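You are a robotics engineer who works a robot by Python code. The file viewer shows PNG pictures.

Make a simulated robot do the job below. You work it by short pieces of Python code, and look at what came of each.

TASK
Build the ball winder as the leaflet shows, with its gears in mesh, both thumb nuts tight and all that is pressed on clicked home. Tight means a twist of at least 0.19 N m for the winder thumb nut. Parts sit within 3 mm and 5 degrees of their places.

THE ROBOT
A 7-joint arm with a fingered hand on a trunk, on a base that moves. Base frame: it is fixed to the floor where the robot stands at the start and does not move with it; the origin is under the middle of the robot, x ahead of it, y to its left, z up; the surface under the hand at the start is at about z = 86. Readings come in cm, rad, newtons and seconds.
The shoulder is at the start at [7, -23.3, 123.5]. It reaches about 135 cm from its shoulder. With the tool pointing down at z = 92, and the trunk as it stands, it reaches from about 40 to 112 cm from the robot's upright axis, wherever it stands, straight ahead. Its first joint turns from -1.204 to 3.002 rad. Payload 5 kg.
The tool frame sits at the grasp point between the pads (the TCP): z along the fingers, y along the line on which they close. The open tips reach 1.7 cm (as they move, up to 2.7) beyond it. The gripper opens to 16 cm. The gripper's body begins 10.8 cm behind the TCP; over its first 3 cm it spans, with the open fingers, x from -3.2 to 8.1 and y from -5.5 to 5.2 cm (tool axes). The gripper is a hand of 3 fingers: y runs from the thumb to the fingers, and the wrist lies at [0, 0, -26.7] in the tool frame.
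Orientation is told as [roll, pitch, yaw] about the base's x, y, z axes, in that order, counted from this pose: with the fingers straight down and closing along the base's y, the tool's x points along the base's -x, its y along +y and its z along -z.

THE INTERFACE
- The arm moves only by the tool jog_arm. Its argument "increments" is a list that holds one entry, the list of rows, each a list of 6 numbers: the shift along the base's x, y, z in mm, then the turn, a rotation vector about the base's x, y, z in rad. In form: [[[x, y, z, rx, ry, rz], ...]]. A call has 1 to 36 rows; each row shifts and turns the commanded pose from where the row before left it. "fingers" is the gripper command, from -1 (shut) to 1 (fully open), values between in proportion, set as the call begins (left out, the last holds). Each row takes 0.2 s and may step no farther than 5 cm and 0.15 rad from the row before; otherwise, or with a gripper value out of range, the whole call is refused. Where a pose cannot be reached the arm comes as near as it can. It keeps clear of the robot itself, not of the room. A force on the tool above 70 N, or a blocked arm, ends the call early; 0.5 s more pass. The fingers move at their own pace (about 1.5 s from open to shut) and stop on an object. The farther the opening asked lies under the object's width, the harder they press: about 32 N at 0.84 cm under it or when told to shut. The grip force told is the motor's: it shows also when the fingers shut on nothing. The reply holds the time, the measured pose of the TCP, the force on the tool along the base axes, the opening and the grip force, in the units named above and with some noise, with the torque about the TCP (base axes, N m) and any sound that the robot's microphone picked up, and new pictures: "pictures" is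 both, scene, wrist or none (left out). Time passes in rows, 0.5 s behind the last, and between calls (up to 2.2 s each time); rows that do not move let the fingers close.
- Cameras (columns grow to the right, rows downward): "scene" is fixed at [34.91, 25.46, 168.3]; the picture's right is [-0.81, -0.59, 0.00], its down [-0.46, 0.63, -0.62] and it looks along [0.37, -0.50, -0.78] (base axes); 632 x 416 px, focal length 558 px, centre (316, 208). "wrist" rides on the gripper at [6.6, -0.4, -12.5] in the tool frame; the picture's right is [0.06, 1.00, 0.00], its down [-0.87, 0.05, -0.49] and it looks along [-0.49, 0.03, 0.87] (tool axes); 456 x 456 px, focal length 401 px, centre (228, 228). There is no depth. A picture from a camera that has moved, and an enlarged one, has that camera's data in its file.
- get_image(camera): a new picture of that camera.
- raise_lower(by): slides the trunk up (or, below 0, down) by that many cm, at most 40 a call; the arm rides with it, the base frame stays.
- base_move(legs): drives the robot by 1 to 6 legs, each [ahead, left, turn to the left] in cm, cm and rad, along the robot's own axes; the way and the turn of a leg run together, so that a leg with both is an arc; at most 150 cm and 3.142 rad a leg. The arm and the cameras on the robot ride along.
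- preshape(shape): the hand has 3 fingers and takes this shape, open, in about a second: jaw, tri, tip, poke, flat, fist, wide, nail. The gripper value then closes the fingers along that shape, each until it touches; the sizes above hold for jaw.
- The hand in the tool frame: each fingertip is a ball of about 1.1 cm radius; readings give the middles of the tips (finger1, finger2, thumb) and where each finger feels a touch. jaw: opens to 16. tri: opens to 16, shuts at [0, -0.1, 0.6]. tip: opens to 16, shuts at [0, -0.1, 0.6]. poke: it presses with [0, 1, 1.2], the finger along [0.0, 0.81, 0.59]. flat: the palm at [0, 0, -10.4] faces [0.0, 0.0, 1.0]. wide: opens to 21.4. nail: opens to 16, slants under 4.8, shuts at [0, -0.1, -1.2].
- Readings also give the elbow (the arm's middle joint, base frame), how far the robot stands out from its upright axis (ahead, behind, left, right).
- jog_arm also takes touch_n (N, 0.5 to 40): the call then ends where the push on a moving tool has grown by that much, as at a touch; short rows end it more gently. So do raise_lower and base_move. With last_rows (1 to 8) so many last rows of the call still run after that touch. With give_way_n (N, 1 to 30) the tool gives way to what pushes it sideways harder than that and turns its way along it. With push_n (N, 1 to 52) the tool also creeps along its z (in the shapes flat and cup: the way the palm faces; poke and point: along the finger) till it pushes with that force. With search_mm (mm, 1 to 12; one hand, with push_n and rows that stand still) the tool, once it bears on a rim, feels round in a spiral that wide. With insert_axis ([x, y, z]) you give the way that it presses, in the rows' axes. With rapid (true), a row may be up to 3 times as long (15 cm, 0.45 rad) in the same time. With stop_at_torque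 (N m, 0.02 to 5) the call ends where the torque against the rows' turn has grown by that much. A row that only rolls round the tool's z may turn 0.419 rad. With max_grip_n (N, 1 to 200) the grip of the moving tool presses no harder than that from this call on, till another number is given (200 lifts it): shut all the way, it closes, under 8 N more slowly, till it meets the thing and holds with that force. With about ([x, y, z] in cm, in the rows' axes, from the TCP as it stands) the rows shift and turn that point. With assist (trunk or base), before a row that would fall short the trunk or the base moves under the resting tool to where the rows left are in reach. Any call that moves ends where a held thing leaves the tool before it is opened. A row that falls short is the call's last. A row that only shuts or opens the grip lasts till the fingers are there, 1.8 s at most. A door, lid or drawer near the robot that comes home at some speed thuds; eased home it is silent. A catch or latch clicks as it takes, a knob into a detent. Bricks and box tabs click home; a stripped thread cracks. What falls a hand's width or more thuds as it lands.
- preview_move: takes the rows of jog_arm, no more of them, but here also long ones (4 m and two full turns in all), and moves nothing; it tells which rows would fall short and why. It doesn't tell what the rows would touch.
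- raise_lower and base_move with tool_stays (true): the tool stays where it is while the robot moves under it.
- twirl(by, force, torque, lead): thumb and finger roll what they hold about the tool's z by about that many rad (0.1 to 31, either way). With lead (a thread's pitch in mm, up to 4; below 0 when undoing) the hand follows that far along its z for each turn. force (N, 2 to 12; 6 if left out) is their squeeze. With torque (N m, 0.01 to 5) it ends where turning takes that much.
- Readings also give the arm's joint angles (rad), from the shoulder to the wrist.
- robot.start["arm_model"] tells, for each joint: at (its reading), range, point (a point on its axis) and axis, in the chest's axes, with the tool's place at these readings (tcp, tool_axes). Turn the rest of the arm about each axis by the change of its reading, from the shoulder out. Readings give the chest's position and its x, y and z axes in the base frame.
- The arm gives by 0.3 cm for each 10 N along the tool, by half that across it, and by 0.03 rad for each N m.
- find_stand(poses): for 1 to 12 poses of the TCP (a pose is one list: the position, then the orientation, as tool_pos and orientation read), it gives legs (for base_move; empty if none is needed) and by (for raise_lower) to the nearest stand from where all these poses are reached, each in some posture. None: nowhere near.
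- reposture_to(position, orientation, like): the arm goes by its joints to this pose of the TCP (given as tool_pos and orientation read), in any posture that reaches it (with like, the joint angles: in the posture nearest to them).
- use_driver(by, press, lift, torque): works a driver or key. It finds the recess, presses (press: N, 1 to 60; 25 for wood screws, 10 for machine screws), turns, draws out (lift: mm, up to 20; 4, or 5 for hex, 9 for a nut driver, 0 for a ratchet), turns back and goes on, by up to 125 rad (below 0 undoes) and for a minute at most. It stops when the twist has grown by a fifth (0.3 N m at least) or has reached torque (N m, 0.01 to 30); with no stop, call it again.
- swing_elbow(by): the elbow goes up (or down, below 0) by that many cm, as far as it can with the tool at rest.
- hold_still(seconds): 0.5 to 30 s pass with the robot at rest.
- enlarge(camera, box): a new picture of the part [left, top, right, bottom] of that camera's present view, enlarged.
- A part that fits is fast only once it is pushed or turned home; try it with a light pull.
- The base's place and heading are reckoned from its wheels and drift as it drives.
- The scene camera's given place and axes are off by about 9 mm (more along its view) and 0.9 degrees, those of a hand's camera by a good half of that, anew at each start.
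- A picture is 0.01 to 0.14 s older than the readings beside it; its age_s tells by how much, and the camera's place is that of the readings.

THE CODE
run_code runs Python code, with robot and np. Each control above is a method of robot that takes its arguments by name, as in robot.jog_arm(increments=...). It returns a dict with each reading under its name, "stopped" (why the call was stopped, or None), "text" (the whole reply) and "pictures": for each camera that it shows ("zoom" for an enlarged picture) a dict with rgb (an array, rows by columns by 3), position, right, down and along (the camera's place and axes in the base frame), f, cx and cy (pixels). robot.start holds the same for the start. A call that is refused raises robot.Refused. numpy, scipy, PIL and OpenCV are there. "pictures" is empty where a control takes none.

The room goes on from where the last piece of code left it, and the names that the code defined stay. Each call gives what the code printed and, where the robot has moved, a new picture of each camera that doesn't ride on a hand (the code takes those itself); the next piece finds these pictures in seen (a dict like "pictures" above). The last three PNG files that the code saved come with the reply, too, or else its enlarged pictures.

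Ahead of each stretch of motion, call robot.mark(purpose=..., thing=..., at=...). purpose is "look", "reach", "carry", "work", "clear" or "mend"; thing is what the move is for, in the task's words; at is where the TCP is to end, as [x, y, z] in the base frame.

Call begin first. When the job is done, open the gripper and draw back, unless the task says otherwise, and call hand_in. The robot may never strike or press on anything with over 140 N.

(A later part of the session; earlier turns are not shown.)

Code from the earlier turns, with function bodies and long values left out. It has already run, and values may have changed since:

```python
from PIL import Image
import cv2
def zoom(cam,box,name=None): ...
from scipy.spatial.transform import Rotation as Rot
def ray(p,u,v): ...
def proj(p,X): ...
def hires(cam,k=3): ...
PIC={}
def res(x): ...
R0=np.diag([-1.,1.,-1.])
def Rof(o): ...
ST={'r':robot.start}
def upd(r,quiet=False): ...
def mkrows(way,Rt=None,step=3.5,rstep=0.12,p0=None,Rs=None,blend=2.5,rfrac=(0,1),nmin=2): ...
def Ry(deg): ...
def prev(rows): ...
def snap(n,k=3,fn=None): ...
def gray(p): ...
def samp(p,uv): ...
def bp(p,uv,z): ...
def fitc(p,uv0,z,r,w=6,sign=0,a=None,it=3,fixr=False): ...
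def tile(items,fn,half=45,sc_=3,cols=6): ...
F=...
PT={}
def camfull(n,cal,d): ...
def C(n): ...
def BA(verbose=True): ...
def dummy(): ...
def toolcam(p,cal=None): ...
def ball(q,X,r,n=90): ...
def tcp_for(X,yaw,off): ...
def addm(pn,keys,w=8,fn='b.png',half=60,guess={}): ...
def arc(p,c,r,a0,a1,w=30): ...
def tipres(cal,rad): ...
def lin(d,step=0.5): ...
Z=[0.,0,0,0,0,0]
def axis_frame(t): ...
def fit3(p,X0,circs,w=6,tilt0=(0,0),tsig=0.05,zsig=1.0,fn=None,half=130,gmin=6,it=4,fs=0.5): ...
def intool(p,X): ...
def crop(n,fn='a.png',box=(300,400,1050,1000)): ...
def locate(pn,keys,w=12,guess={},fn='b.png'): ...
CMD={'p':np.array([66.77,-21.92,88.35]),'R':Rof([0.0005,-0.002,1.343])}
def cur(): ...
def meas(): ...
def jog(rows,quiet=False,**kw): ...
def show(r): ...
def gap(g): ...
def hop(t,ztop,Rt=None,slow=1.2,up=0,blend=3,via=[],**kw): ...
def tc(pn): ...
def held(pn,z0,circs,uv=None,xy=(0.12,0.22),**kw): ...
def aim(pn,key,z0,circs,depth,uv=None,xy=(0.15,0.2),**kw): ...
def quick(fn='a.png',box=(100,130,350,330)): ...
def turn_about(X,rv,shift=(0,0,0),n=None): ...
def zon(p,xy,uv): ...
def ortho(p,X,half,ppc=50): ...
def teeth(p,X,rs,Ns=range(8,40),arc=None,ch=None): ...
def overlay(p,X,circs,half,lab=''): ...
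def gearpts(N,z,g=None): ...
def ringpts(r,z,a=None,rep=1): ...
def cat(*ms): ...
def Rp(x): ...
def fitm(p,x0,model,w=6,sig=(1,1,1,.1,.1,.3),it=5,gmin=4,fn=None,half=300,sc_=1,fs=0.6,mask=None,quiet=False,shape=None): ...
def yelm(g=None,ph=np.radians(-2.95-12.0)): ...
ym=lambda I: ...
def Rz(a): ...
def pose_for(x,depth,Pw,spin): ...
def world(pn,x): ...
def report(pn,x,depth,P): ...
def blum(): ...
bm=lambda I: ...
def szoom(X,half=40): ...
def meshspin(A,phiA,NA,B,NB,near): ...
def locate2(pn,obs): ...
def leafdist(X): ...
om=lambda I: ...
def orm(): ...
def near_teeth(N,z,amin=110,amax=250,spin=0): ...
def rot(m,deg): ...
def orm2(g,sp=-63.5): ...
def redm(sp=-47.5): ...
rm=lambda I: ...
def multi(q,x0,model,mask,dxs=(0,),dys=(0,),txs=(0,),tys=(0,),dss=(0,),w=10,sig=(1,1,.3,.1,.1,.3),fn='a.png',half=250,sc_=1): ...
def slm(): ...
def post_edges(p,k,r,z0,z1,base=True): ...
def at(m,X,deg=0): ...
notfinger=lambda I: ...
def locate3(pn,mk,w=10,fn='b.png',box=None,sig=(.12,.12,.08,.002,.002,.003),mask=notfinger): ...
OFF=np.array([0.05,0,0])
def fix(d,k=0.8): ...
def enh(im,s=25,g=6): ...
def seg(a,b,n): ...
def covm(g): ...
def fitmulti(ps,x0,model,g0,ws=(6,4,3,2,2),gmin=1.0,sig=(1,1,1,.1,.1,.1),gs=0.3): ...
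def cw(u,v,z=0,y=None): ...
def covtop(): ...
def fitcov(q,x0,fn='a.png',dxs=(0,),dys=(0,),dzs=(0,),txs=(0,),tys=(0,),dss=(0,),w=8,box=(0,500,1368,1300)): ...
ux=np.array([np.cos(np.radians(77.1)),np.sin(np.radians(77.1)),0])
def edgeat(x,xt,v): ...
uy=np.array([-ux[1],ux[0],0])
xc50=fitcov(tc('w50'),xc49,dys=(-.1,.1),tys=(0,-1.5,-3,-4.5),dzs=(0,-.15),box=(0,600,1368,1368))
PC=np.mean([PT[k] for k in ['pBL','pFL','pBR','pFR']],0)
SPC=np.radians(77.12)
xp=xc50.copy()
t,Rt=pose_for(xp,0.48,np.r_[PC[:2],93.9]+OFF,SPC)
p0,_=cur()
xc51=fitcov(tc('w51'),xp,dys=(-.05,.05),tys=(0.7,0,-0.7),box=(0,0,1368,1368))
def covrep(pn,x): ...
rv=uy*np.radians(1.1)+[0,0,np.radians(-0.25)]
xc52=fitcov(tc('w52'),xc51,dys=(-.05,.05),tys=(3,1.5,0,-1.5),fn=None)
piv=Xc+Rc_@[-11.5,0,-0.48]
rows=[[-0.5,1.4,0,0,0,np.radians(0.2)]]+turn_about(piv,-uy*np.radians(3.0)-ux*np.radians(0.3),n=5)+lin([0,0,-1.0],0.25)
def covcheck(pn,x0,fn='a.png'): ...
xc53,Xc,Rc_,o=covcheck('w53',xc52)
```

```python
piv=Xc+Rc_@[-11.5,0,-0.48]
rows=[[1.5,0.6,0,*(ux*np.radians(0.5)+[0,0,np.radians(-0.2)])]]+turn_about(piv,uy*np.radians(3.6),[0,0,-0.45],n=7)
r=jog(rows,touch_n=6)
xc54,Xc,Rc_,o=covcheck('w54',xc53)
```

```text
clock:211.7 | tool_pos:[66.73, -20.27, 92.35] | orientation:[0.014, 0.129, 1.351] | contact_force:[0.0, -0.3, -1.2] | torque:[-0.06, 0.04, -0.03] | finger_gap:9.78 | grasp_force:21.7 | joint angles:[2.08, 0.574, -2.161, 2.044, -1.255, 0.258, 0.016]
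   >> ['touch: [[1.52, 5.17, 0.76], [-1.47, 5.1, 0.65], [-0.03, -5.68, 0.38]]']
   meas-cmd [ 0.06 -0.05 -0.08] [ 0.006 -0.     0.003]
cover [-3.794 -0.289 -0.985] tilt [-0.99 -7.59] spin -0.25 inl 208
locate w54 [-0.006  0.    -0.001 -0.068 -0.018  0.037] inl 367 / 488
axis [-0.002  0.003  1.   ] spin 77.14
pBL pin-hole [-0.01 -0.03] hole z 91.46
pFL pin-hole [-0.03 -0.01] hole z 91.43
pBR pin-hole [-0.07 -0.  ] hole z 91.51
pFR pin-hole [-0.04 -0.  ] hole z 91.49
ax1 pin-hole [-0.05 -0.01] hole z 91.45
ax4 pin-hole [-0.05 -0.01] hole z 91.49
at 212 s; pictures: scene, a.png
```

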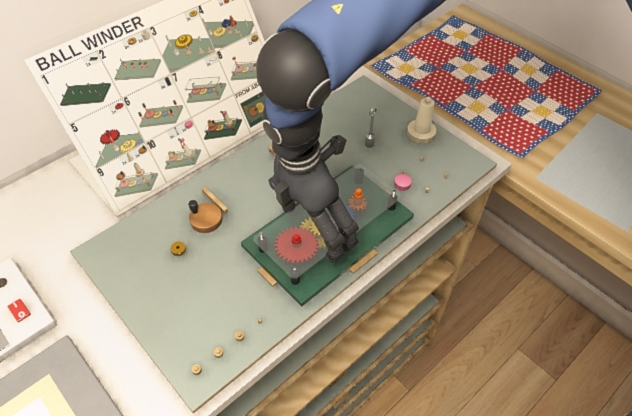

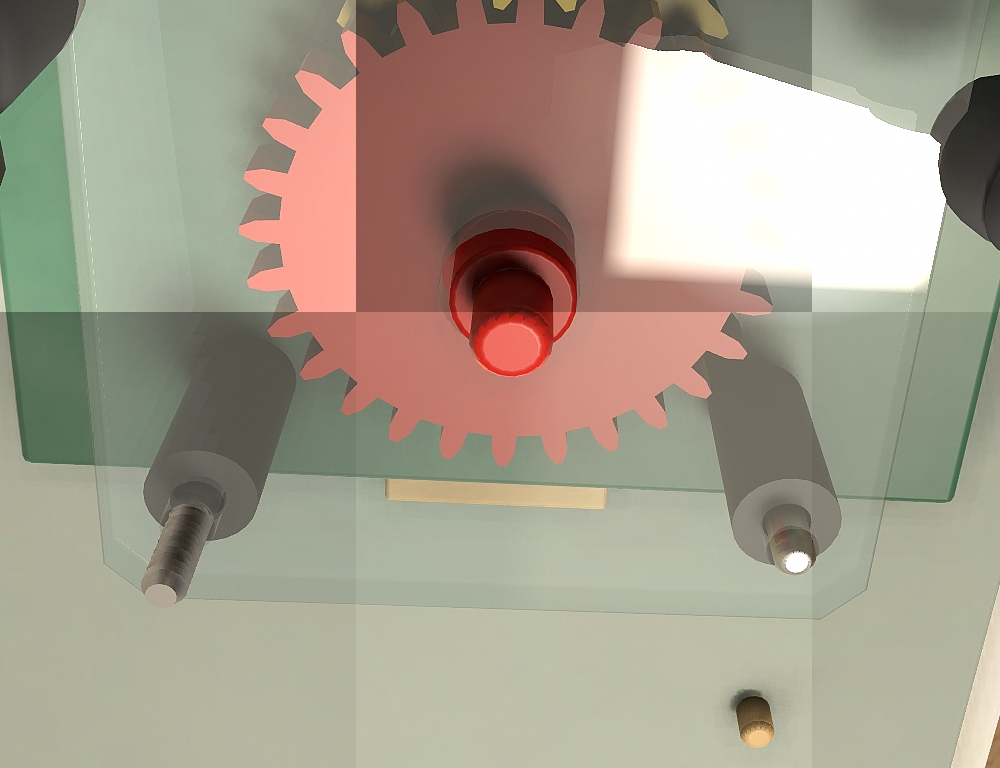

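```python
p=C('w54');X=PT['pBL'];c=proj(p,X-[0,0,0.6])/3
z=zoom('wrist',[c[0]-38,c[1]-38,c[0]+38,c[1]+38],'a.png');z=dict(z);gray(z)
for n in ['w54','w22','w6','w2']:
    q=C(n);v=q['position'][:2]-X[:2];a0=np.arctan2(v[1],v[0]);zs=np.arange(X[2]-1.5,X[2]-0.25,0.005)
    s=np.mean([samp(q,proj(q,np.c_[np.full(len(zs),X[0]+.3*np.cos(a0+da)),np.full(len(zs),X[1]+.3*np.sin(a0+da)),zs])).mean(1) for da in np.linspace(-.5,.5,9)],0)
    s=s-np.polyval(np.polyfit(zs-zs.mean(),s,3),zs-zs.mean());ps_=np.arange(0.06,0.45,0.002);A=[abs(np.mean(s*np.exp(2j*np.pi*zs/pp))) for pp in ps_];print(n,ps_[np.argsort(A)[::-1][:4]],round(max(A),2))
```

```text
w54 [0.378 0.376 0.38  0.374] 1.59
w22 [0.292 0.29  0.294 0.288] 1.14
w6 [0.1   0.102 0.104 0.098] 1.69
w2 [0.396 0.398 0.394 0.4  ] 1.62
at 212 s; pictures: a.png
```

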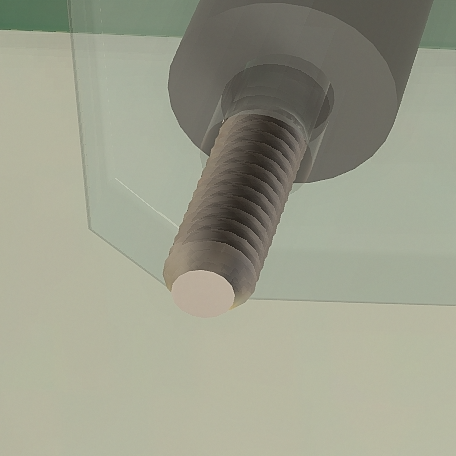

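```python
robot.mark(purpose='clear',thing='clear cover',at=[66.7,-20.3,96.5])
jog([Z],fingers=gap(11.6),quiet=True)
t=tcp_for(PT['nut2'],77,[0.0,0.15,0])+OFF;t[2]=87.55
robot.mark(purpose='reach',thing='first thumb nut',at=[t[0],t[1],87.1])
p0,_=cur()
jog(mkrows([[p0[0],p0[1],96],[69,-18.5,97.8]],Ry(77),rfrac=(0.3,1)),quiet=True)
rows=mkrows([[t[0],t[1],97],t+[0,0,1.2]],step=3.2)+lin([0,0,-1.2],0.4)
r=jog(rows,fingers=gap(3.4),max_grip_n=12);print(r['fingertips'])
snap('w55',3);crop('w55',box=(250,300,1100,950))
def nutm(): return cat(ringpts(0.335,0),ringpts(1.245,0),ringpts(1.245,-1.25,np.arange(115,246,4.)))
nm_=lambda I:(I[:,0]-I[:,2])>35
x55=multi(tc('w55'),[0,0.15,88.43-r['tool_pos'][2],0,0,0],nutm(),nm_,dxs=(-.15,0,.15),dys=(-.15,0,.15),sig=(1,1,.3,.01,.01,1e-4),fn=None)
```

```text
meas-cmd [-0.04  0.03  0.  ] [ 0.006 -0.001  0.006]
   meas-cmd [-0.06 -0.07 -0.16] [0.003 0.    0.003]
clock:217.8 | tool_pos:[85.03, -6.3, 87.38] | orientation:[0.001, -0.003, 1.347] | contact_force:[1.0, -0.1, 0.5] | torque:[0.01, -0.01, -0.01] | finger_gap:3.36 | grasp_force:0.1 | joint angles:[1.913, 0.307, -2.138, 1.536, -1.121, 0.337, -0.133]
   meas-cmd [-0.01 -0.23 -0.17] [0.003 0.    0.003]
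[[1.5, 2.67, -1.08], [-1.49, 2.86, -1.09], [-0.02, -2.9, -1.23]]
fitm [0.272 0.183 1.035] tilt [-0.1  0.1] spin 0.0 inl 143 / 144
at 218 s; pictures: scene, a.png
```

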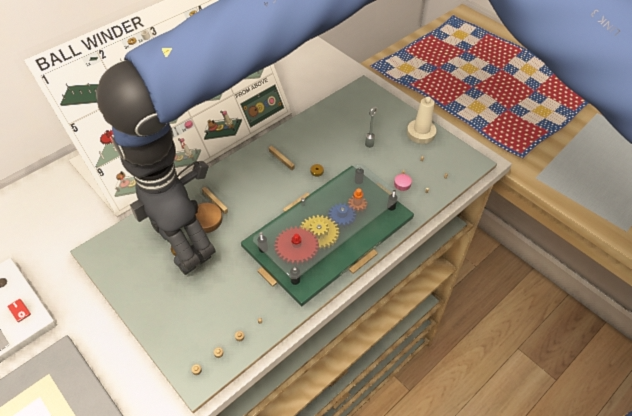

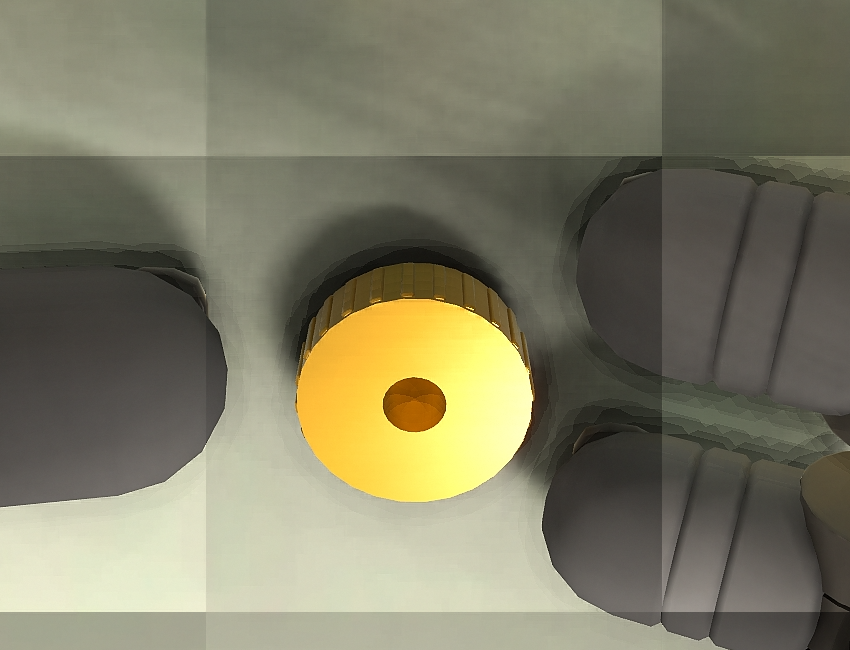

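```python
r=jog(lin(ux*0.12+[0,0,-0.1])+lin([0,0,-0.4],0.1),touch_n=3)
snap('w56',3)
x56=multi(tc('w56'),[0.1,0.15,1.27,0,0,0],nutm(),nm_,dxs=(-.15,0,.15),dys=(-.15,0,.15),sig=(1,1,.3,.01,.01,1e-4),fn=None)
assert np.hypot(x56[0]-0.03,x56[1]-0.15)<0.25
r=jog([Z]*6,fingers=-1,max_grip_n=8,push_n=3);print(r['fingertips'])
snap('w57',3)
x57=multi(tc('w57'),[0.05,0.18,x56[2],0,0,0],nutm(),nm_,dxs=(-.1,.1),dys=(-.1,.1),sig=(1,1,.3,.1,.1,1e-4),fn='a.png',half=250)
```

```text
clock:219.4 | tool_pos:[85.05, -6.09, 87.08] | orientation:[0.001, -0.003, 1.347] | contact_force:[0.3, 1.4, 1.5] | torque:[0.03, 0.02, 0.01] | finger_gap:3.36 | grasp_force:0.2 | joint angles:[1.908, 0.304, -2.138, 1.531, -1.121, 0.335, -0.133]
   >> ['touch: [-, [-1.4, 2.03, -0.13], -]', "stopped in row 5: the force on the tool changed by as much as was asked; the commanded pose now lies on the row's line, as far along as the tool got"]
   meas-cmd [-0.02 -0.14  0.  ] [0.003 0.    0.003]
fitm [0.082 0.211 1.329] tilt [-0.1  0. ] spin -0.0 inl 143 / 144 
clock:222.0 | tool_pos:[85.02, -6.14, 87.03] | orientation:[0.003, -0.004, 1.347] | contact_force:[0.4, 0.3, 2.5] | torque:[0.01, 0.04, 0.0] | finger_gap:1.14 | grasp_force:8.4 | joint angles:[1.906, 0.305, -2.138, 1.531, -1.119, 0.335, -0.134]
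   >> ['mean force: [-0.68, 0.89, 3.03]', 'touch: [[0.86, 0.77, -1.19], [-1.03, 1.09, -0.88], [0.01, -1.0, -1.25]]']
   meas-cmd [0. 0. 0.] [0. 0. 0.]
[[1.43, 1.37, -1.22], [-1.45, 1.44, -1.09], [0.02, -2.02, -1.43]]
fitm [0.041 0.097 1.418] tilt [-1.8  0.2] spin 0.0 inl 112 / 115
at 222 s; pictures: scene, a.png
```

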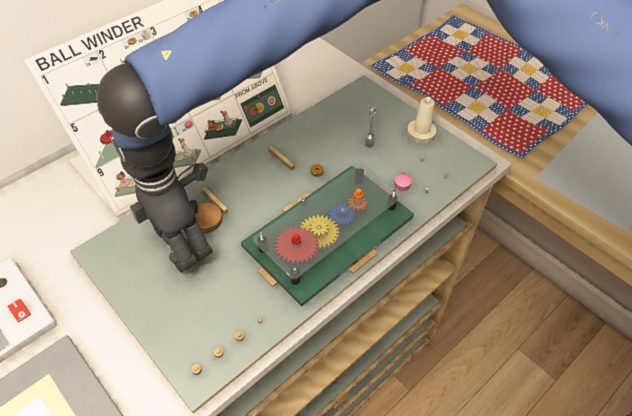

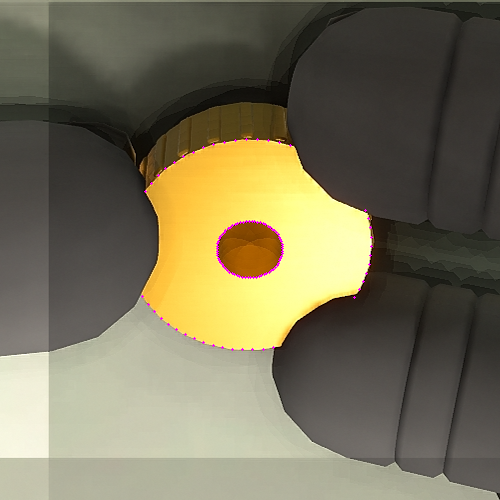

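```python
CMD['p'][:2]=[85.07,-5.95];CMD['R']=Ry(77)
xs=np.array([0.04,0.12,1.33,0,0,0])
t,Rt=pose_for(xs,1.25,PT['pBL']+OFF+[0,0,0.6],np.radians(55));print(t)
robot.mark(purpose='carry',thing='first thumb nut',at=[t[0],t[1],93.0])
jog(hop(t,96.0,Rt,slow=0.8,up=0.8,blend=2))
snap('w58',3)
x58=multi(tc('w58'),xs,nutm(),nm_,dxs=(-.08,.08),dys=(-.08,.08),txs=(-2,2,6),tys=(-2,2),sig=(1,1,.2,.1,.1,1e-4),fn='a.png',half=220)
p=locate3('w58',lambda p:cat(at(gearpts(28,-1.4),[67.60,-16.965,92.17],38.6),at(ringpts(0.8,0),[67.60,-16.965,92.15]),post_edges(p,'pBL',.3,92,93,base=False)),box=(200,0,1368,1000))
d,a,sp,B=report('w58',x58,1.25,PT['pBL'])
```

```text
[ 72.761 -14.125  93.755]
clock:224.9 | tool_pos:[72.57, -14.35, 93.67] | orientation:[-0.003, 0.001, 0.966] | contact_force:[0.1, 0.1, -0.1] | torque:[0.01, -0.02, -0.02] | finger_gap:1.06 | grasp_force:7.5 | joint angles:[2.018, 0.552, -2.054, 1.918, -1.223, 0.265, 0.356]
   >> ['touch: [[0.85, 0.77, -1.21], [-0.82, 0.93, -1.22], [-0.03, -1.11, -1.27]]']
   meas-cmd [-0.19 -0.23 -0.08] [-0.003 -0.002  0.006]
fitm [0.015 0.051 1.421] tilt [0.3 0.7] spin 0.0 inl 107 / 113 
locate w58 [ 0.002  0.002 -0.     0.024 -0.06  -0.007] inl 235 / 394
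axis [0.01  0.006 1.   ] spin 55.47 mouth [ 72.541 -14.365  93.909] pin-mouth [ 0.095  0.342 -0.674]
at 225 s; pictures: scene, a.png, b.png
```

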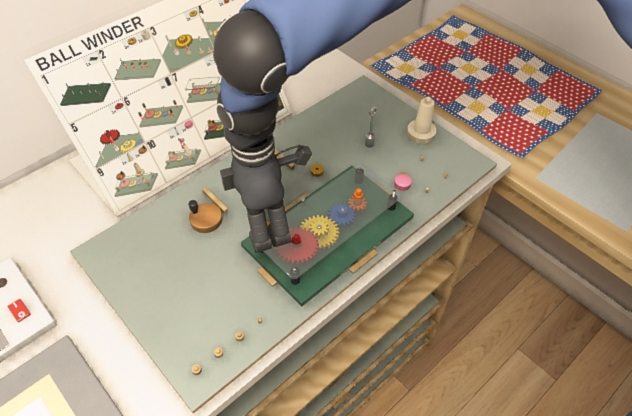

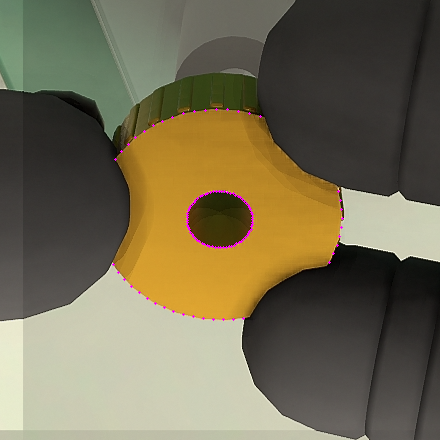

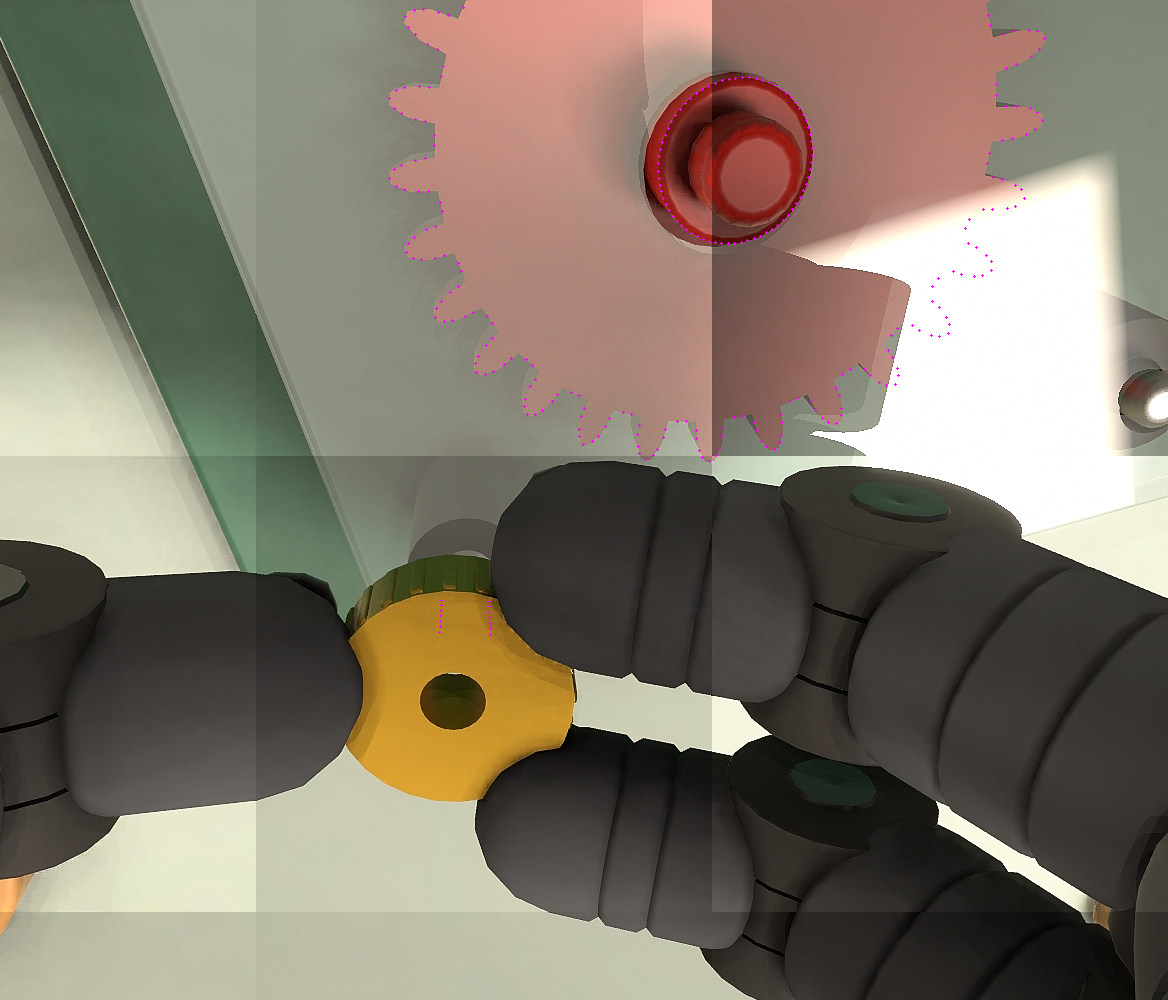

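```python
EM=np.array([-0.03,-0.13]);c=fix(d,0.6)
r=jog(lin([c[0],c[1],-0.3],0.25)+lin([0,0,-1.9],0.15),touch_n=3)
def nutcheck(pn,x0,key,mk,fn='a.png'):
    snap(pn,3)
    x=multi(tc(pn),x0,nutm(),nm_,dxs=(-.08,.08),dys=(-.08,.08),txs=(-3,0,3),tys=(-2,2),sig=(1,1,.3,.1,.1,1e-4),fn=fn,half=220)
    locate3(pn,mk,fn=None);return (x,)+report(pn,x,1.25,PT[key])
mkL=lambda p:cat(at(gearpts(28,-1.4),[67.60,-16.965,92.17],38.6),at(ringpts(0.8,0),[67.60,-16.965,92.15]))
x59,d,a,sp,B=nutcheck('w59',x58,'pBL',mkL)
```

```text
shift [-0.002  0.285]
clock:227.7 | tool_pos:[72.91, -13.92, 92.09] | orientation:[-0.002, 0.001, 0.966] | contact_force:[-1.5, 1.5, 2.3] | torque:[-0.01, -0.03, -0.01] | finger_gap:1.13 | grasp_force:7.8 | joint angles:[1.993, 0.548, -2.056, 1.915, -1.213, 0.244, 0.358]
   >> ['touch: [[0.92, 0.69, -1.22], [-0.86, 0.92, -1.16], [0.01, -1.01, -1.3]]', "stopped in row 12: the force on the tool changed by as much as was asked; the commanded pose now lies on the row's line, as far along as the tool got"]
   meas-cmd [ 0.15 -0.08  0.  ] [-0.002 -0.001  0.006]
fitm [0.022 0.066 1.45 ] tilt [0.1 0.5] spin 0.0 inl 110 / 113 
locate w59 [ 0.001  0.001 -0.001 -0.096  0.03  -0.035] inl 206 / 380
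axis [0.006 0.005 1.   ] spin 55.49 mouth [ 72.605 -14.069  92.31 ] pin-mouth [0.03  0.046 0.925]
at 228 s; pictures: scene, a.png
```

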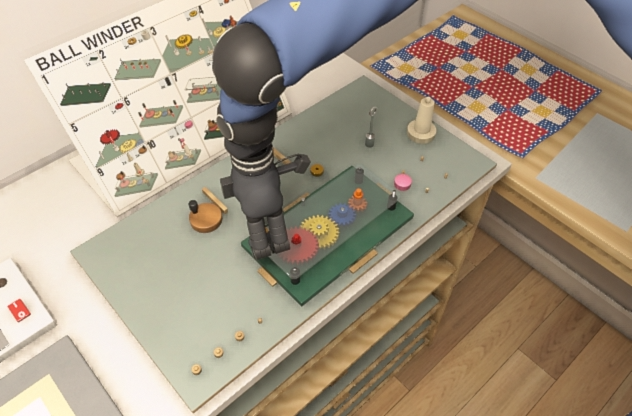

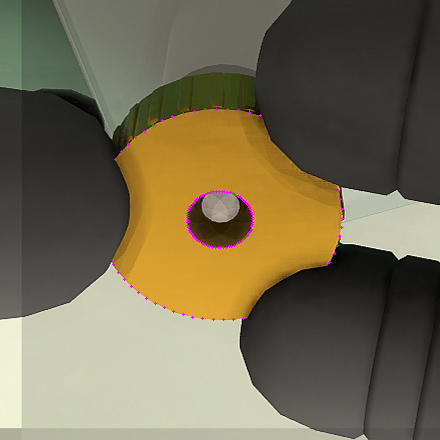

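```python
robot.mark(purpose='work',thing='first thumb nut',at=[72.8,-14.0,91.8])
def tw(**kw):
    r=robot.twirl(**kw);upd(r);print(r['fingertips']);mp,mR=meas();CMD['p'][2]=mp[2]
    if np.linalg.norm(mp-CMD['p'])>0.3:CMD['p']=mp
    if np.linalg.norm(Rot.from_matrix(mR@CMD['R'].T).as_rotvec())>0.015:CMD['R']=mR
    return r
r=tw(by=6.3,force=6,torque=0.25,lead=1.0)
x60,d,a,sp,B=nutcheck('w60',x59,'pBL',mkL)
```

```text
clock:255.7 | tool_pos:[72.95, -13.97, 92.07] | orientation:[-0.005, -0.01, 0.937] | contact_force:[-0.8, 0.3, 0.2] | torque:[0.0, 0.02, -0.04] | finger_gap:1.72 | grasp_force:0.0 | joint angles:[1.77, 0.613, -1.731, 1.892, -1.471, 0.126, 0.335]
   >> ['mean force: [-0.7, -0.21, 0.09]', 'fingers rolled: 6.301', 'strokes: 4']
[[1.4, 1.75, -1.07], [-1.51, 1.94, -1.24], [-0.01, -2.26, -1.29]]
fitm [0.043 0.121 1.418] tilt [0.3 1. ] spin 0.0 inl 134 / 138 
locate w60 [ 0.     0.     0.029 -0.13   0.163 -0.058] inl 202 / 380
axis [0.006 0.005 1.   ] spin 55.58 mouth [ 72.5   -13.911  92.267] pin-mouth [ 0.135 -0.112  0.968]
at 256 s; pictures: scene, a.png
```

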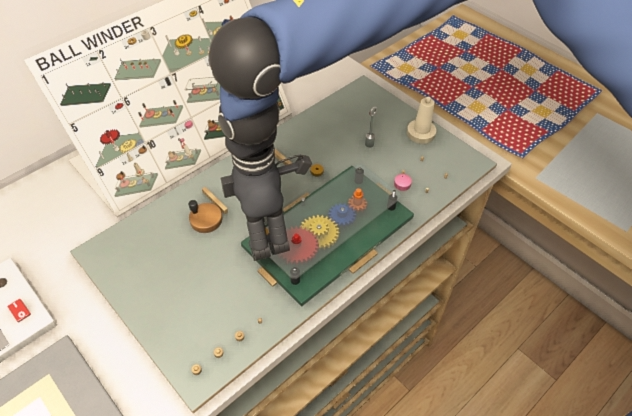

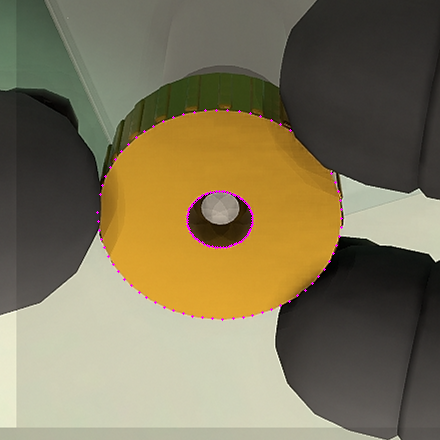

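```python
def postdepth(pn,x):
    q=tc(pn);best=None
    for dz in np.arange(-0.5,0.3,0.05):
        y,n,_=fitm(q,np.r_[x[:2],x[2]+dz,0,0,0],ringpts(0.2,0,np.arange(0,360,10.)),w=3,sig=(1e-3,.05,1,1e-4,1e-4,1e-4),gmin=3,quiet=True)
        if best is None or n>best[1]:best=(y,n)
    print('post top rel. nut top',(best[0][:3]-x[:3]).round(3),best[1]);return best[0][2]-x[2]
postdepth('w59',x59);postdepth('w60',x60)
print(ST['r']['text'])
PIC['s6']=hires('scene',4);p=C('s6')
for k in ['pFR','pBR','gpin']:
    X,rr,e,c=fitc(p,proj(p,PT[k]),PT[k][2],F[k][1],w=4,sign=-1);X5=fitc(C('s4'),proj(p,PT[k]),PT[k][2],F[k][1],w=4,sign=-1)[0];print(k,X-X5,e)
Image.fromarray(PIC['s6']['rgb'][640:1280,880:1700]).save('a.png')
```

```text
post top rel. nut top [ 0.     0.002 -0.289] 35
post top rel. nut top [ 0.     0.001 -0.244] 36
clock: 255.7
tool_pos: [72.95, -13.97, 92.07]
orientation: [-0.005, -0.01, 0.937]
contact_force: [-0.8, 0.3, 0.2]
mean force: [-0.7, -0.21, 0.09]
torque: [0.0, 0.02, -0.04]
finger_gap: 1.72
grasp_force: 0.0
shape: nail
fingertips: [[1.4, 1.75, -1.07], [-1.51, 1.94, -1.24], [-0.01, -2.26, -1.29]]
joint angles: [1.77, 0.613, -1.731, 1.892, -1.471, 0.126, 0.335]
elbow: [54.3, -52.58, 131.93]
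trunk travel left (down, up): [-62.2, 31.8]
robot x, y, heading: [-0.16, -0.33, 0.001]
stands out: [80.7, 28.0, 28.0, 61.4]
chest position: [0.51, -0.46, 123.1]
chest axes: [[1.0, 0.0, -0.0048], [0.0, 1.0, 0.0036], [0.0048, -0.0036, 1.0]]
fingers rolled: 6.301
strokes: 4
pFR [-0.097  0.051  0.   ] 0.46695864286840516
pBR [ 0.123 -0.283  0.   ] 0.5745291091805295
gpin [ 0.052 -0.084  0.   ] 0.31756958367537863
at 256 s; pictures: a.png
```

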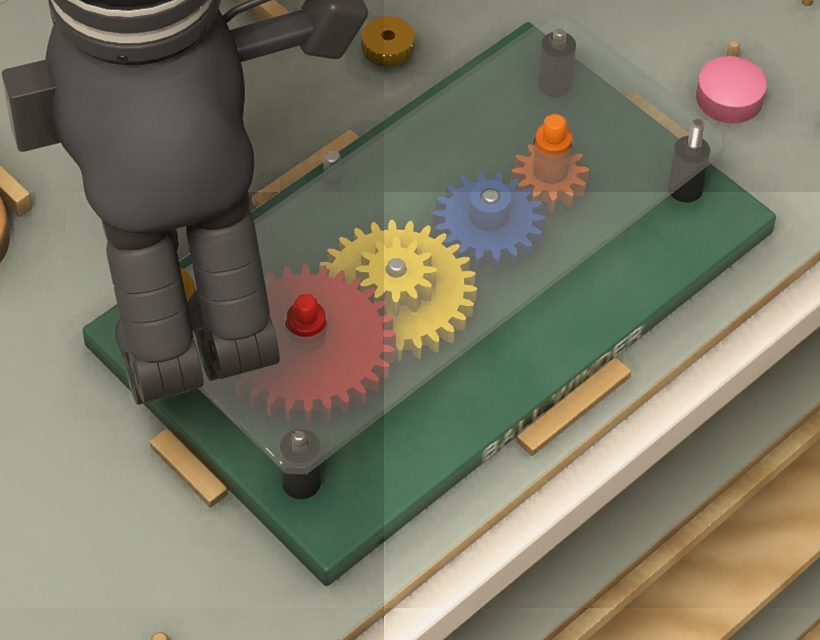

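```python
def shift(a,b,c,h=28):
    A=PIC[a]['rgb'][c[1]-h:c[1]+h,c[0]-h:c[0]+h].astype(np.float32).mean(2);B=PIC[b]['rgb'][c[1]-h:c[1]+h,c[0]-h:c[0]+h].astype(np.float32).mean(2)
    M=np.eye(2,3,dtype=np.float32)
    try: cv2.findTransformECC(A,B,M,cv2.MOTION_TRANSLATION,(3,100,1e-6),None,3)
    except Exception as e: return None
    return M[:,2].round(2)
for nme,c in {'FL corner':(1208,1215),'FR corner':(1648,860),'BL corner':(970,975),'strip':(1420,1080)}.items():print(nme,[shift('s1',b,c) for b in ('s4','s5','s6')])
xy_,_,_=fitm(C('s6'),np.r_[PT['ax2'][:2],90.9,0,0,np.radians(4.07)],yelm(),w=4,sig=(.3,.3,.05,.02,.02,.3),mask=None)
crop('w60','a.png',box=(400,0,1368,900))
```

```text
FL corner [array([0.05, 0.01], dtype=float32), array([ 0.12, -0.02], dtype=float32), array([-0.17, -0.21], dtype=float32)]
FR corner [array([0.03, 0.05], dtype=float32), array([-0.04, -0.03], dtype=float32), array([-0.17, -0.03], dtype=float32)]
BL corner [array([0.01, 0.07], dtype=float32), array([0.04, 0.06], dtype=float32), array([-0.01, -0.04], dtype=float32)]
strip [array([0.06, 0.03], dtype=float32), array([ 0.05, -0.01], dtype=float32), array([-0.04, -0.03], dtype=float32)]
fitm [ 66.473 -21.89   90.897] tilt [-0.4 -0.4] spin 4.12 inl 397 / 422
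at 256 s; pictures: a.png
```

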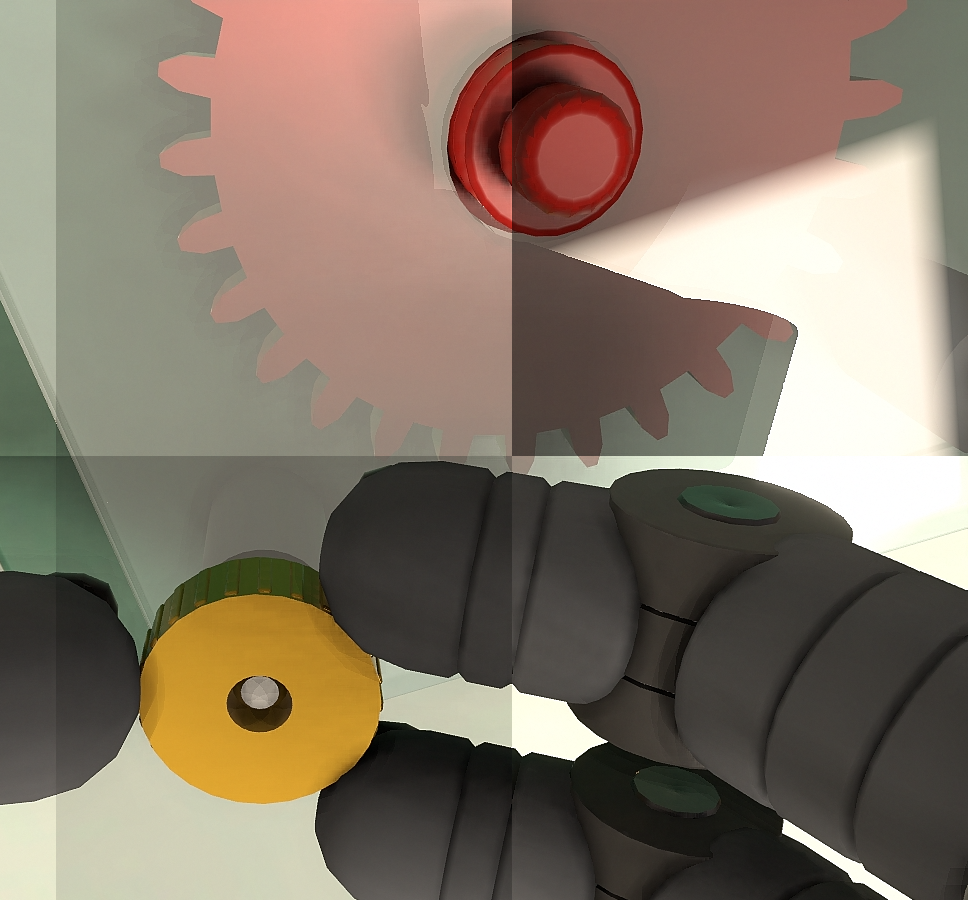

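```python
q=tc('w60');Image.fromarray((255*(PIC['w60']['rgb'][400:950]/255.)**0.6).astype(np.uint8)).save('a.png')
def onx(q,u,v,x):
    d=ray(q,u,v);return q['position']+d*(x-q['position'][0])/d[0]
for xx in (-2.5,-2.7,-2.9):print('f1 cap',onx(q,1129,504,xx),'rim',onx(q,1011,490,xx),onx(q,1252,532,xx))
for xx in (0.3,0.5):print('f2 cap',onx(q,1077,792,xx))
Sx=C('s6');R=Rof(ST['r']['orientation'])@R0;tp=np.array(ST['r']['tool_pos'])-[.1,.07,.03]
for y,z in [(4.6,2.2),(4.6,2.6),(5.0,2.4)]:
    print(y,z,[proj(Sx,tp+R@[x,y,z]).round(0)-[880,640] for x in (-2.6,-0.3,0.3,2.6)])
```

```text
f1 cap [-2.5    4.28   1.617] rim [-2.5    3.223  1.453] [-2.5    5.215  2.132]
f1 cap [-2.7    4.039  2.187] rim [-2.7    3.04   2.032] [-2.7    4.922  2.674]
f1 cap [-2.9    3.798  2.758] rim [-2.9    2.857  2.612] [-2.9    4.63   3.217]
f2 cap [0.3   4.284 2.198]
f2 cap [0.5   4.421 1.893]
4.6 2.2 [array([253., 347.]), array([197., 362.]), array([183., 366.]), array([126., 382.])]
4.6 2.6 [array([253., 342.]), array([197., 357.]), array([182., 361.]), array([125., 376.])]
5.0 2.4 [array([256., 352.]), array([200., 368.]), array([185., 372.]), array([128., 387.])]
at 256 s; pictures: a.png
```

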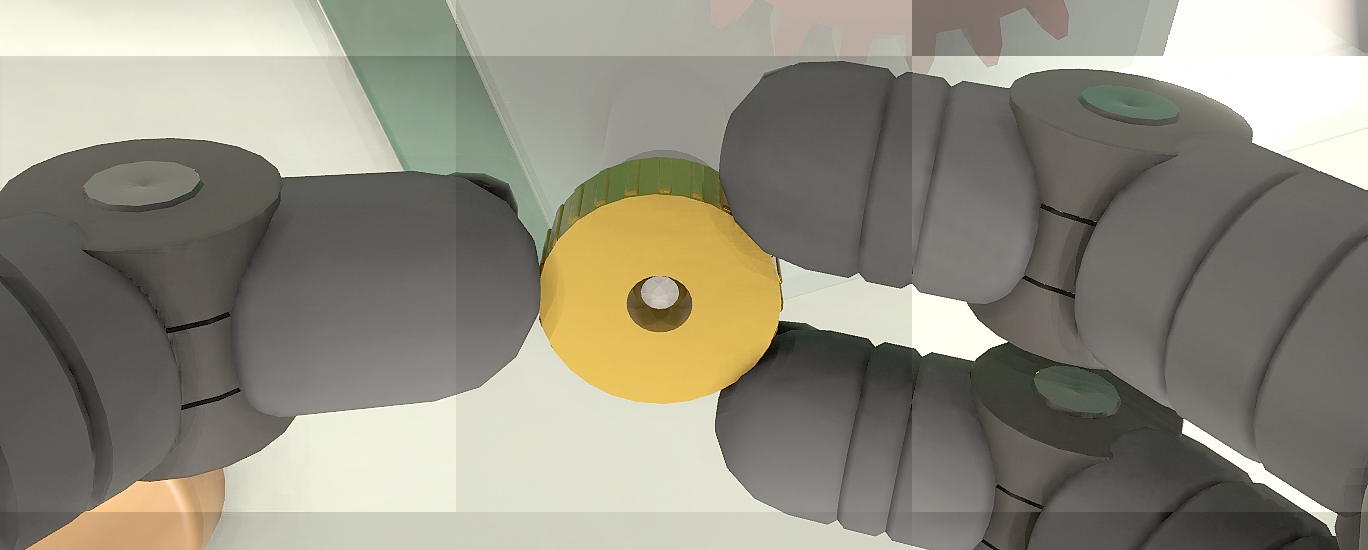

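```python
def yawnow(): 
    R=CMD['R']@R0;return np.degrees(np.arctan2(R[1,0],R[0,0]))
def roll(deg,prof=(0.6,1,1,1,1,0.7)):
    w=np.array(prof,float);w=w/w.sum()*np.radians(deg);assert abs(w).max()<0.415
    return [[0,0,0,0,0,float(a)] for a in w]
def jogt(rows,**kw):
    """like jog, for turns on the spot: keeps the commanded place, takes the turn from the reading if stopped"""
    p=CMD['p'].copy()+np.sum(np.array(rows)[:,:3],0)/10;r=jog(rows,quiet=True,**kw);CMD['p']=p
    if r['stopped']:CMD['R']=Ry(np.degrees(r['orientation'][2]))
    print('  t',r['clock'],'yaw',round(np.degrees(r['orientation'][2]),1),'F',r['contact_force'],'T',r['torque'],'gap',r['finger_gap'],'grip',r['grasp_force'],'j5',r['joint angles'][4],r['stopped'] or '',[l for l in r['text'].split('\n') if 'sound' in l or 'hear' in l])
    return r
mp,mR=meas();CMD['p']=mp-[0.05,-0.05,0];CMD['R']=mR
rows=mkrows([CMD['p']+Rz(np.radians(54))@[0.04,0.12,0]+[0,0,0.03]],Ry(78),rstep=0.145);prev(rows+roll(-110))
jogt(rows,fingers=gap(2.2))
def stroke(lo=-32,hi=78,back=True,grip=10,tq=0.1):
    r=jogt([Z,Z]+roll(lo-yawnow()),fingers=-1,max_grip_n=grip,stop_at_torque=tq)
    if back and not r['stopped']: jogt([[0,0,-0.25,0,0,0]]+roll(hi-yawnow()),fingers=gap(2.2))
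    return r
snap('w61',3);x61=multi(tc('w61'),[0,0,1.4,0,0,0],nutm(),nm_,dxs=(-.1,0,.1),dys=(-.1,0,.1),sig=(1,1,.3,.02,.02,1e-4),fn=None)
for i in range(2):
    r=stroke()
    if r['stopped']:break
snap('w62',3);x62=multi(tc('w62'),[0,0,1.4,0,0,0],nutm(),nm_,dxs=(-.1,0,.1),dys=(-.1,0,.1),sig=(1,1,.3,.02,.02,1e-4),half=220);postdepth('w62',x62);
```

```text
every row is in reach
fingertips at the last pose, as now bent (base frame): [[72.3, -11.7, 93.3], [75.0, -13.1, 93.4], [71.5, -15.9, 93.5]]
   meas-cmd [-0.07 -0.19  0.03] [-0.002  0.006 -0.002]
  t 257.3 yaw 77.9 F [0.5, -0.6, -0.6] T [0.03, -0.03, 0.0] gap 2.19 grip 0.1 j5 -1.234  []
fitm [ 0.065 -0.052  1.396] tilt [-0.3  0. ] spin -0.0 inl 125 / 130 
   meas-cmd [-0.07 -0.15  0.11] [ 0.006 -0.    -0.007]
  t 259.7 yaw -32.4 F [-1.0, 1.4, -0.8] T [-0.03, -0.03, 0.0] gap 0.92 grip 9.7 j5 -1.244  []
   meas-cmd [-0.05 -0.2   0.12] [-0.002  0.008 -0.001]
  t 262.5 yaw 77.9 F [1.3, -1.0, -0.9] T [0.05, 0.04, 0.0] gap 2.21 grip 0.0 j5 -1.094  []
   meas-cmd [-0.08 -0.12  0.1 ] [ 0.006 -0.    -0.008]
  t 265.0 yaw -32.4 F [-1.1, 0.3, 0.8] T [-0.01, -0.04, 0.02] gap 1.16 grip 10.6 j5 -1.246  []
   meas-cmd [-0.22 -0.13  0.07] [0.002 0.009 0.004]
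  t 267.8 yaw 78.2 F [0.4, -0.6, -0.1] T [0.02, -0.01, -0.03] gap 2.17 grip 0.0 j5 -1.094  []
fitm [ 0.051 -0.05   1.324] tilt [-0.3 -0.1] spin 0.0 inl 125 / 128 
post top rel. nut top [-0.    -0.002 -0.185] 36
at 268 s; pictures: scene, a.png
```

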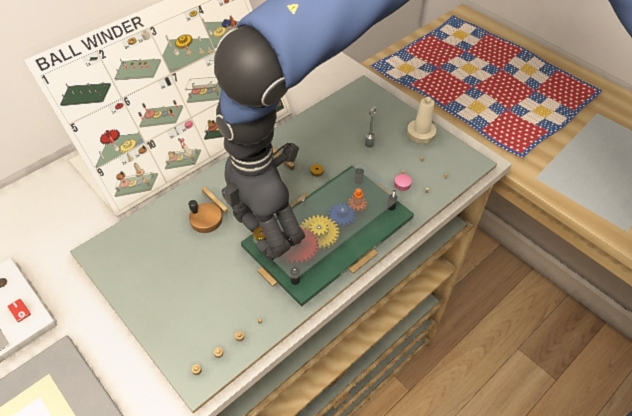

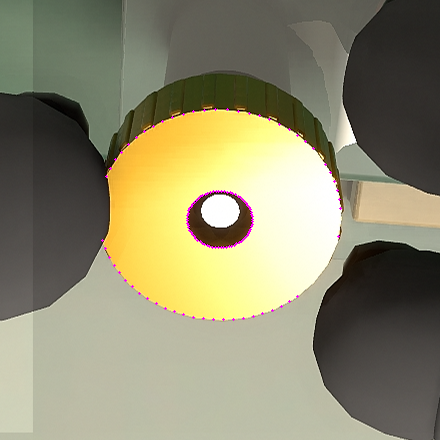

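```python
import io,contextlib
def quietly(f,*a,**k):
    b=io.StringIO()
    with contextlib.redirect_stdout(b): r=f(*a,**k)
    print('\n'.join(l for l in b.getvalue().split('\n') if l.strip() and 'meas-cmd' not in l));return r
for i in range(10):
    r=quietly(stroke)
    if r['stopped'] or abs(r['torque'][2])>0.09:break
print(i,r['text'])
snap('w63',3);x63=multi(tc('w63'),[0,0,1.3,0,0,0],nutm(),nm_,dxs=(-.1,0,.1),dys=(-.1,0,.1),sig=(1,1,.3,.02,.02,1e-4),half=220);postdepth('w63',x63);
```

```text
t 270.4 yaw -32.4 F [1.8, 2.2, 0.8] T [-0.05, 0.02, 0.02] gap 0.88 grip 9.8 j5 -1.244  []
  t 273.2 yaw 77.9 F [0.8, -0.5, -0.3] T [0.02, 0.03, -0.01] gap 2.29 grip 0.0 j5 -1.098  []
  t 275.7 yaw -32.4 F [1.1, -1.9, 1.1] T [0.04, 0.01, 0.02] gap 1.13 grip 9.9 j5 -1.248  []
  t 278.5 yaw 77.9 F [1.9, -0.4, 0.2] T [0.01, 0.01, 0.0] gap 2.16 grip 0.0 j5 -1.098  []
  t 281.4 yaw -32.1 F [-3.2, 0.2, -0.6] T [-0.01, -0.04, 0.01] gap 1.23 grip 9.8 j5 -1.244  []
  t 284.2 yaw 77.6 F [1.3, -1.2, -0.4] T [0.02, -0.02, -0.02] gap 2.16 grip 0.1 j5 -1.1  []
  t 287.1 yaw -32.2 F [0.0, -0.6, -2.0] T [0.02, 0.05, 0.02] gap 0.93 grip 10.2 j5 -1.248  []
  t 289.8 yaw 77.9 F [1.1, -1.8, -1.2] T [0.0, 0.01, 0.01] gap 2.2 grip 0.2 j5 -1.101  []
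  t 292.3 yaw -32.4 F [4.2, -0.7, -0.6] T [0.02, 0.05, -0.01] gap 1.0 grip 10.2 j5 -1.246  []
  t 295.4 yaw 77.9 F [0.5, 0.2, 1.0] T [-0.04, -0.07, 0.03] gap 2.26 grip 0.1 j5 -1.101  []
  t 297.8 yaw -32.3 F [-2.7, 2.5, 0.0] T [-0.04, -0.02, 0.01] gap 1.06 grip 10.1 j5 -1.248  []
  t 301.1 yaw 77.8 F [-0.4, 0.4, -0.5] T [0.0, 0.05, 0.03] gap 2.23 grip 0.0 j5 -1.101  []
  t 303.6 yaw -32.2 F [0.4, 1.6, 0.9] T [0.01, 0.0, 0.0] gap 0.92 grip 9.6 j5 -1.248  []
  t 306.3 yaw 78.1 F [0.1, -0.2, 0.6] T [0.0, -0.01, 0.02] gap 2.24 grip 0.1 j5 -1.105  []
  t 309.1 yaw -32.5 F [0.0, 1.3, 1.7] T [-0.05, 0.02, 0.02] gap 1.2 grip 9.7 j5 -1.25  []
  t 311.9 yaw 77.9 F [0.8, 0.1, 0.1] T [-0.02, -0.01, -0.03] gap 2.11 grip 0.2 j5 -1.103  []
  t 314.9 yaw -32.4 F [-1.9, 1.7, -0.1] T [-0.03, 0.05, 0.01] gap 1.14 grip 10.2 j5 -1.251  []
  t 317.4 yaw 78.2 F [0.4, -0.4, -0.1] T [-0.04, -0.01, -0.01] gap 2.18 grip 0.1 j5 -1.112  []
  t 319.8 yaw -32.4 F [1.1, -1.0, 0.1] T [-0.02, 0.04, 0.03] gap 1.05 grip 10.2 j5 -1.25  []
  t 322.4 yaw 78.2 F [0.7, -1.1, 0.0] T [0.07, 0.04, -0.02] gap 2.13 grip 0.2 j5 -1.101  []
9 clock: 319.8
tool_pos: [72.59, -13.89, 91.93]
orientation: [0.009, 0.008, -0.565]
contact_force: [1.1, -1.0, 0.1]
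torque: [-0.02, 0.04, 0.03]
finger_gap: 1.05
grasp_force: 10.2
shape: nail
fingertips: [[1.48, 1.44, -1.11], [-1.5, 1.39, -1.21], [-0.1, -2.02, -1.31]]
touch: [[0.82, 0.81, -0.88], [-0.95, 0.75, -1.17], [-0.02, -1.17, -1.22]]
joint angles: [1.957, 0.565, -2.005, 1.911, -1.25, 0.23, 1.878]
elbow: [53.29, -50.62, 139.92]
joints allow a turn about the tool's z of: [1.047, -4.887]
trunk travel left (down, up): [-62.2, 31.8]
robot x, y, heading: [-0.16, -0.33, 0.001]
stands out: [79.2, 28.0, 28.0, 60.3]
chest position: [0.73, -0.45, 122.98]
chest axes: [[1.0, 0.0, -0.0047], [0.0, 1.0, 0.0037], [0.0047, -0.0037, 1.0]]
fitm [ 0.03  -0.018  1.221] tilt [-0.5  0.2] spin 0.0 inl 129 / 131 
post top rel. nut top [0.    0.    0.109] 36
at 322 s; pictures: scene, a.png
```

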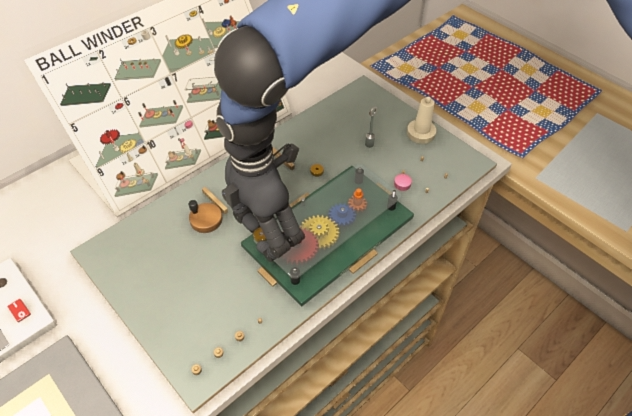

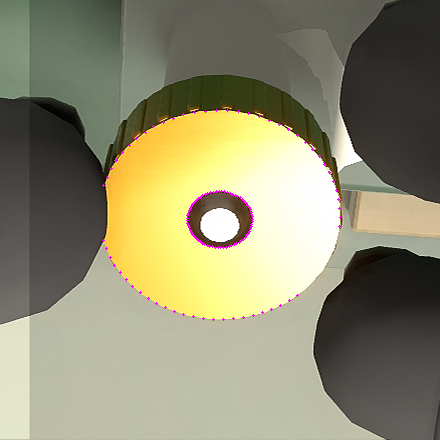

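```python
for i in range(3):
    r=quietly(stroke)
    if r['stopped'] or abs(r['torque'][2])>0.09:break
print(i,r['stopped'])
snap('w64',3);x64=multi(tc('w64'),[0,0,1.25,0,0,0],nutm(),nm_,dxs=(-.1,0,.1),dys=(-.1,0,.1),sig=(1,1,.3,.02,.02,1e-4),half=220);postdepth('w64',x64);
```

```text
t 325.3 yaw -31.1 F [-2.6, 1.6, 0.5] T [-0.03, -0.01, 0.16] gap 0.96 grip 10.2 j5 -1.251 stopped in row 8: the torque grew by the amount asked; the commanded pose is now the measured one []
0 stopped in row 8: the torque grew by the amount asked; the commanded pose is now the measured one
fitm [0.044 0.042 1.258] tilt [-0.5 -0. ] spin -0.0 inl 107 / 109 
post top rel. nut top [0.    0.    0.128] 36
at 325 s; pictures: scene, a.png
```

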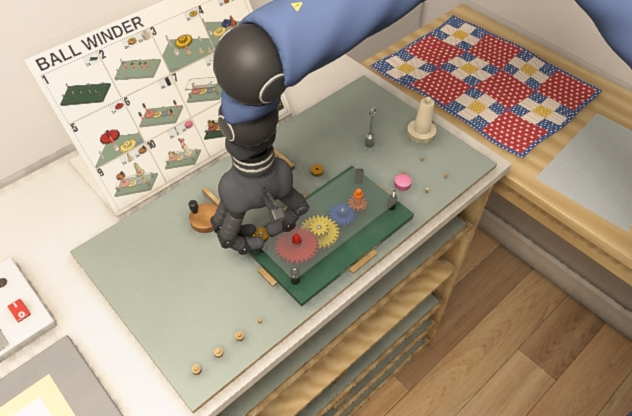

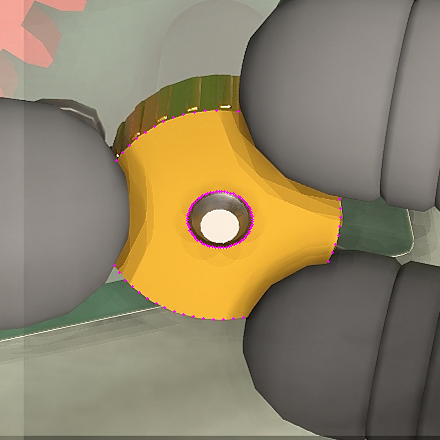

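```python
CMD['p'],CMD['R']=meas()
jogt([Z]+roll(50-yawnow(),(0.6,1,1,1,0.6)),fingers=gap(2.2))
r=jogt([Z,Z,Z]+[[0,0,0,0,0,-0.05]]*26,fingers=-1,max_grip_n=28,stop_at_torque=0.28)
print(r['text'])
snap('w65',3);x65=multi(tc('w65'),[0,0,1.25,0,0,0],nutm(),nm_,dxs=(-.1,0,.1),dys=(-.1,0,.1),sig=(1,1,.3,.02,.02,1e-4),half=260);postdepth('w65',x65);
```

```text
meas-cmd [0.04 0.   0.03] [0.005 0.001 0.   ]
  t 327.9 yaw 50.0 F [0.9, -0.6, 0.4] T [0.01, -0.02, -0.02] gap 2.4 grip 0.1 j5 -1.148  []
   meas-cmd [0. 0. 0.] [0. 0. 0.]
  t 335.0 yaw 8.6 F [-2.5, -0.4, 1.5] T [-0.08, -0.01, 0.11] gap 0.88 grip 27.7 j5 -1.21 stopped in row 20: the torque grew by the amount asked; the commanded pose is now the measured one []
clock: 335.0
tool_pos: [72.56, -13.94, 91.89]
orientation: [-0.004, -0.006, 0.15]
contact_force: [-2.5, -0.4, 1.5]
torque: [-0.08, -0.01, 0.11]
finger_gap: 0.88
grasp_force: 27.7
shape: nail
fingertips: [[1.5, 0.95, -1.16], [-1.51, 1.35, -1.18], [-0.04, -1.85, -1.38]]
touch: [[1.03, 0.58, -1.05], [-0.95, 0.83, -1.09], [-0.04, -1.13, -1.15]]
joint angles: [1.991, 0.546, -2.061, 1.92, -1.21, 0.236, 1.18]
elbow: [53.08, -49.62, 141.69]
joints allow a turn about the tool's z of: [1.745, -4.189]
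trunk travel left (down, up): [-62.2, 31.8]
robot x, y, heading: [-0.16, -0.33, 0.001]
stands out: [77.7, 28.0, 28.0, 59.4]
chest position: [0.56, -0.31, 123.2]
chest axes: [[1.0, 0.0001, -0.0043], [-0.0001, 1.0, 0.0033], [0.0044, -0.0033, 1.0]]
stopped in row 20: the torque grew by the amount asked; the commanded pose is now the measured one
fitm [0.142 0.048 1.264] tilt [0.3 0.7] spin -0.0 inl 101 / 106 
post top rel. nut top [ 0.    -0.001  0.132] 36
at 335 s; pictures: scene, a.png
```

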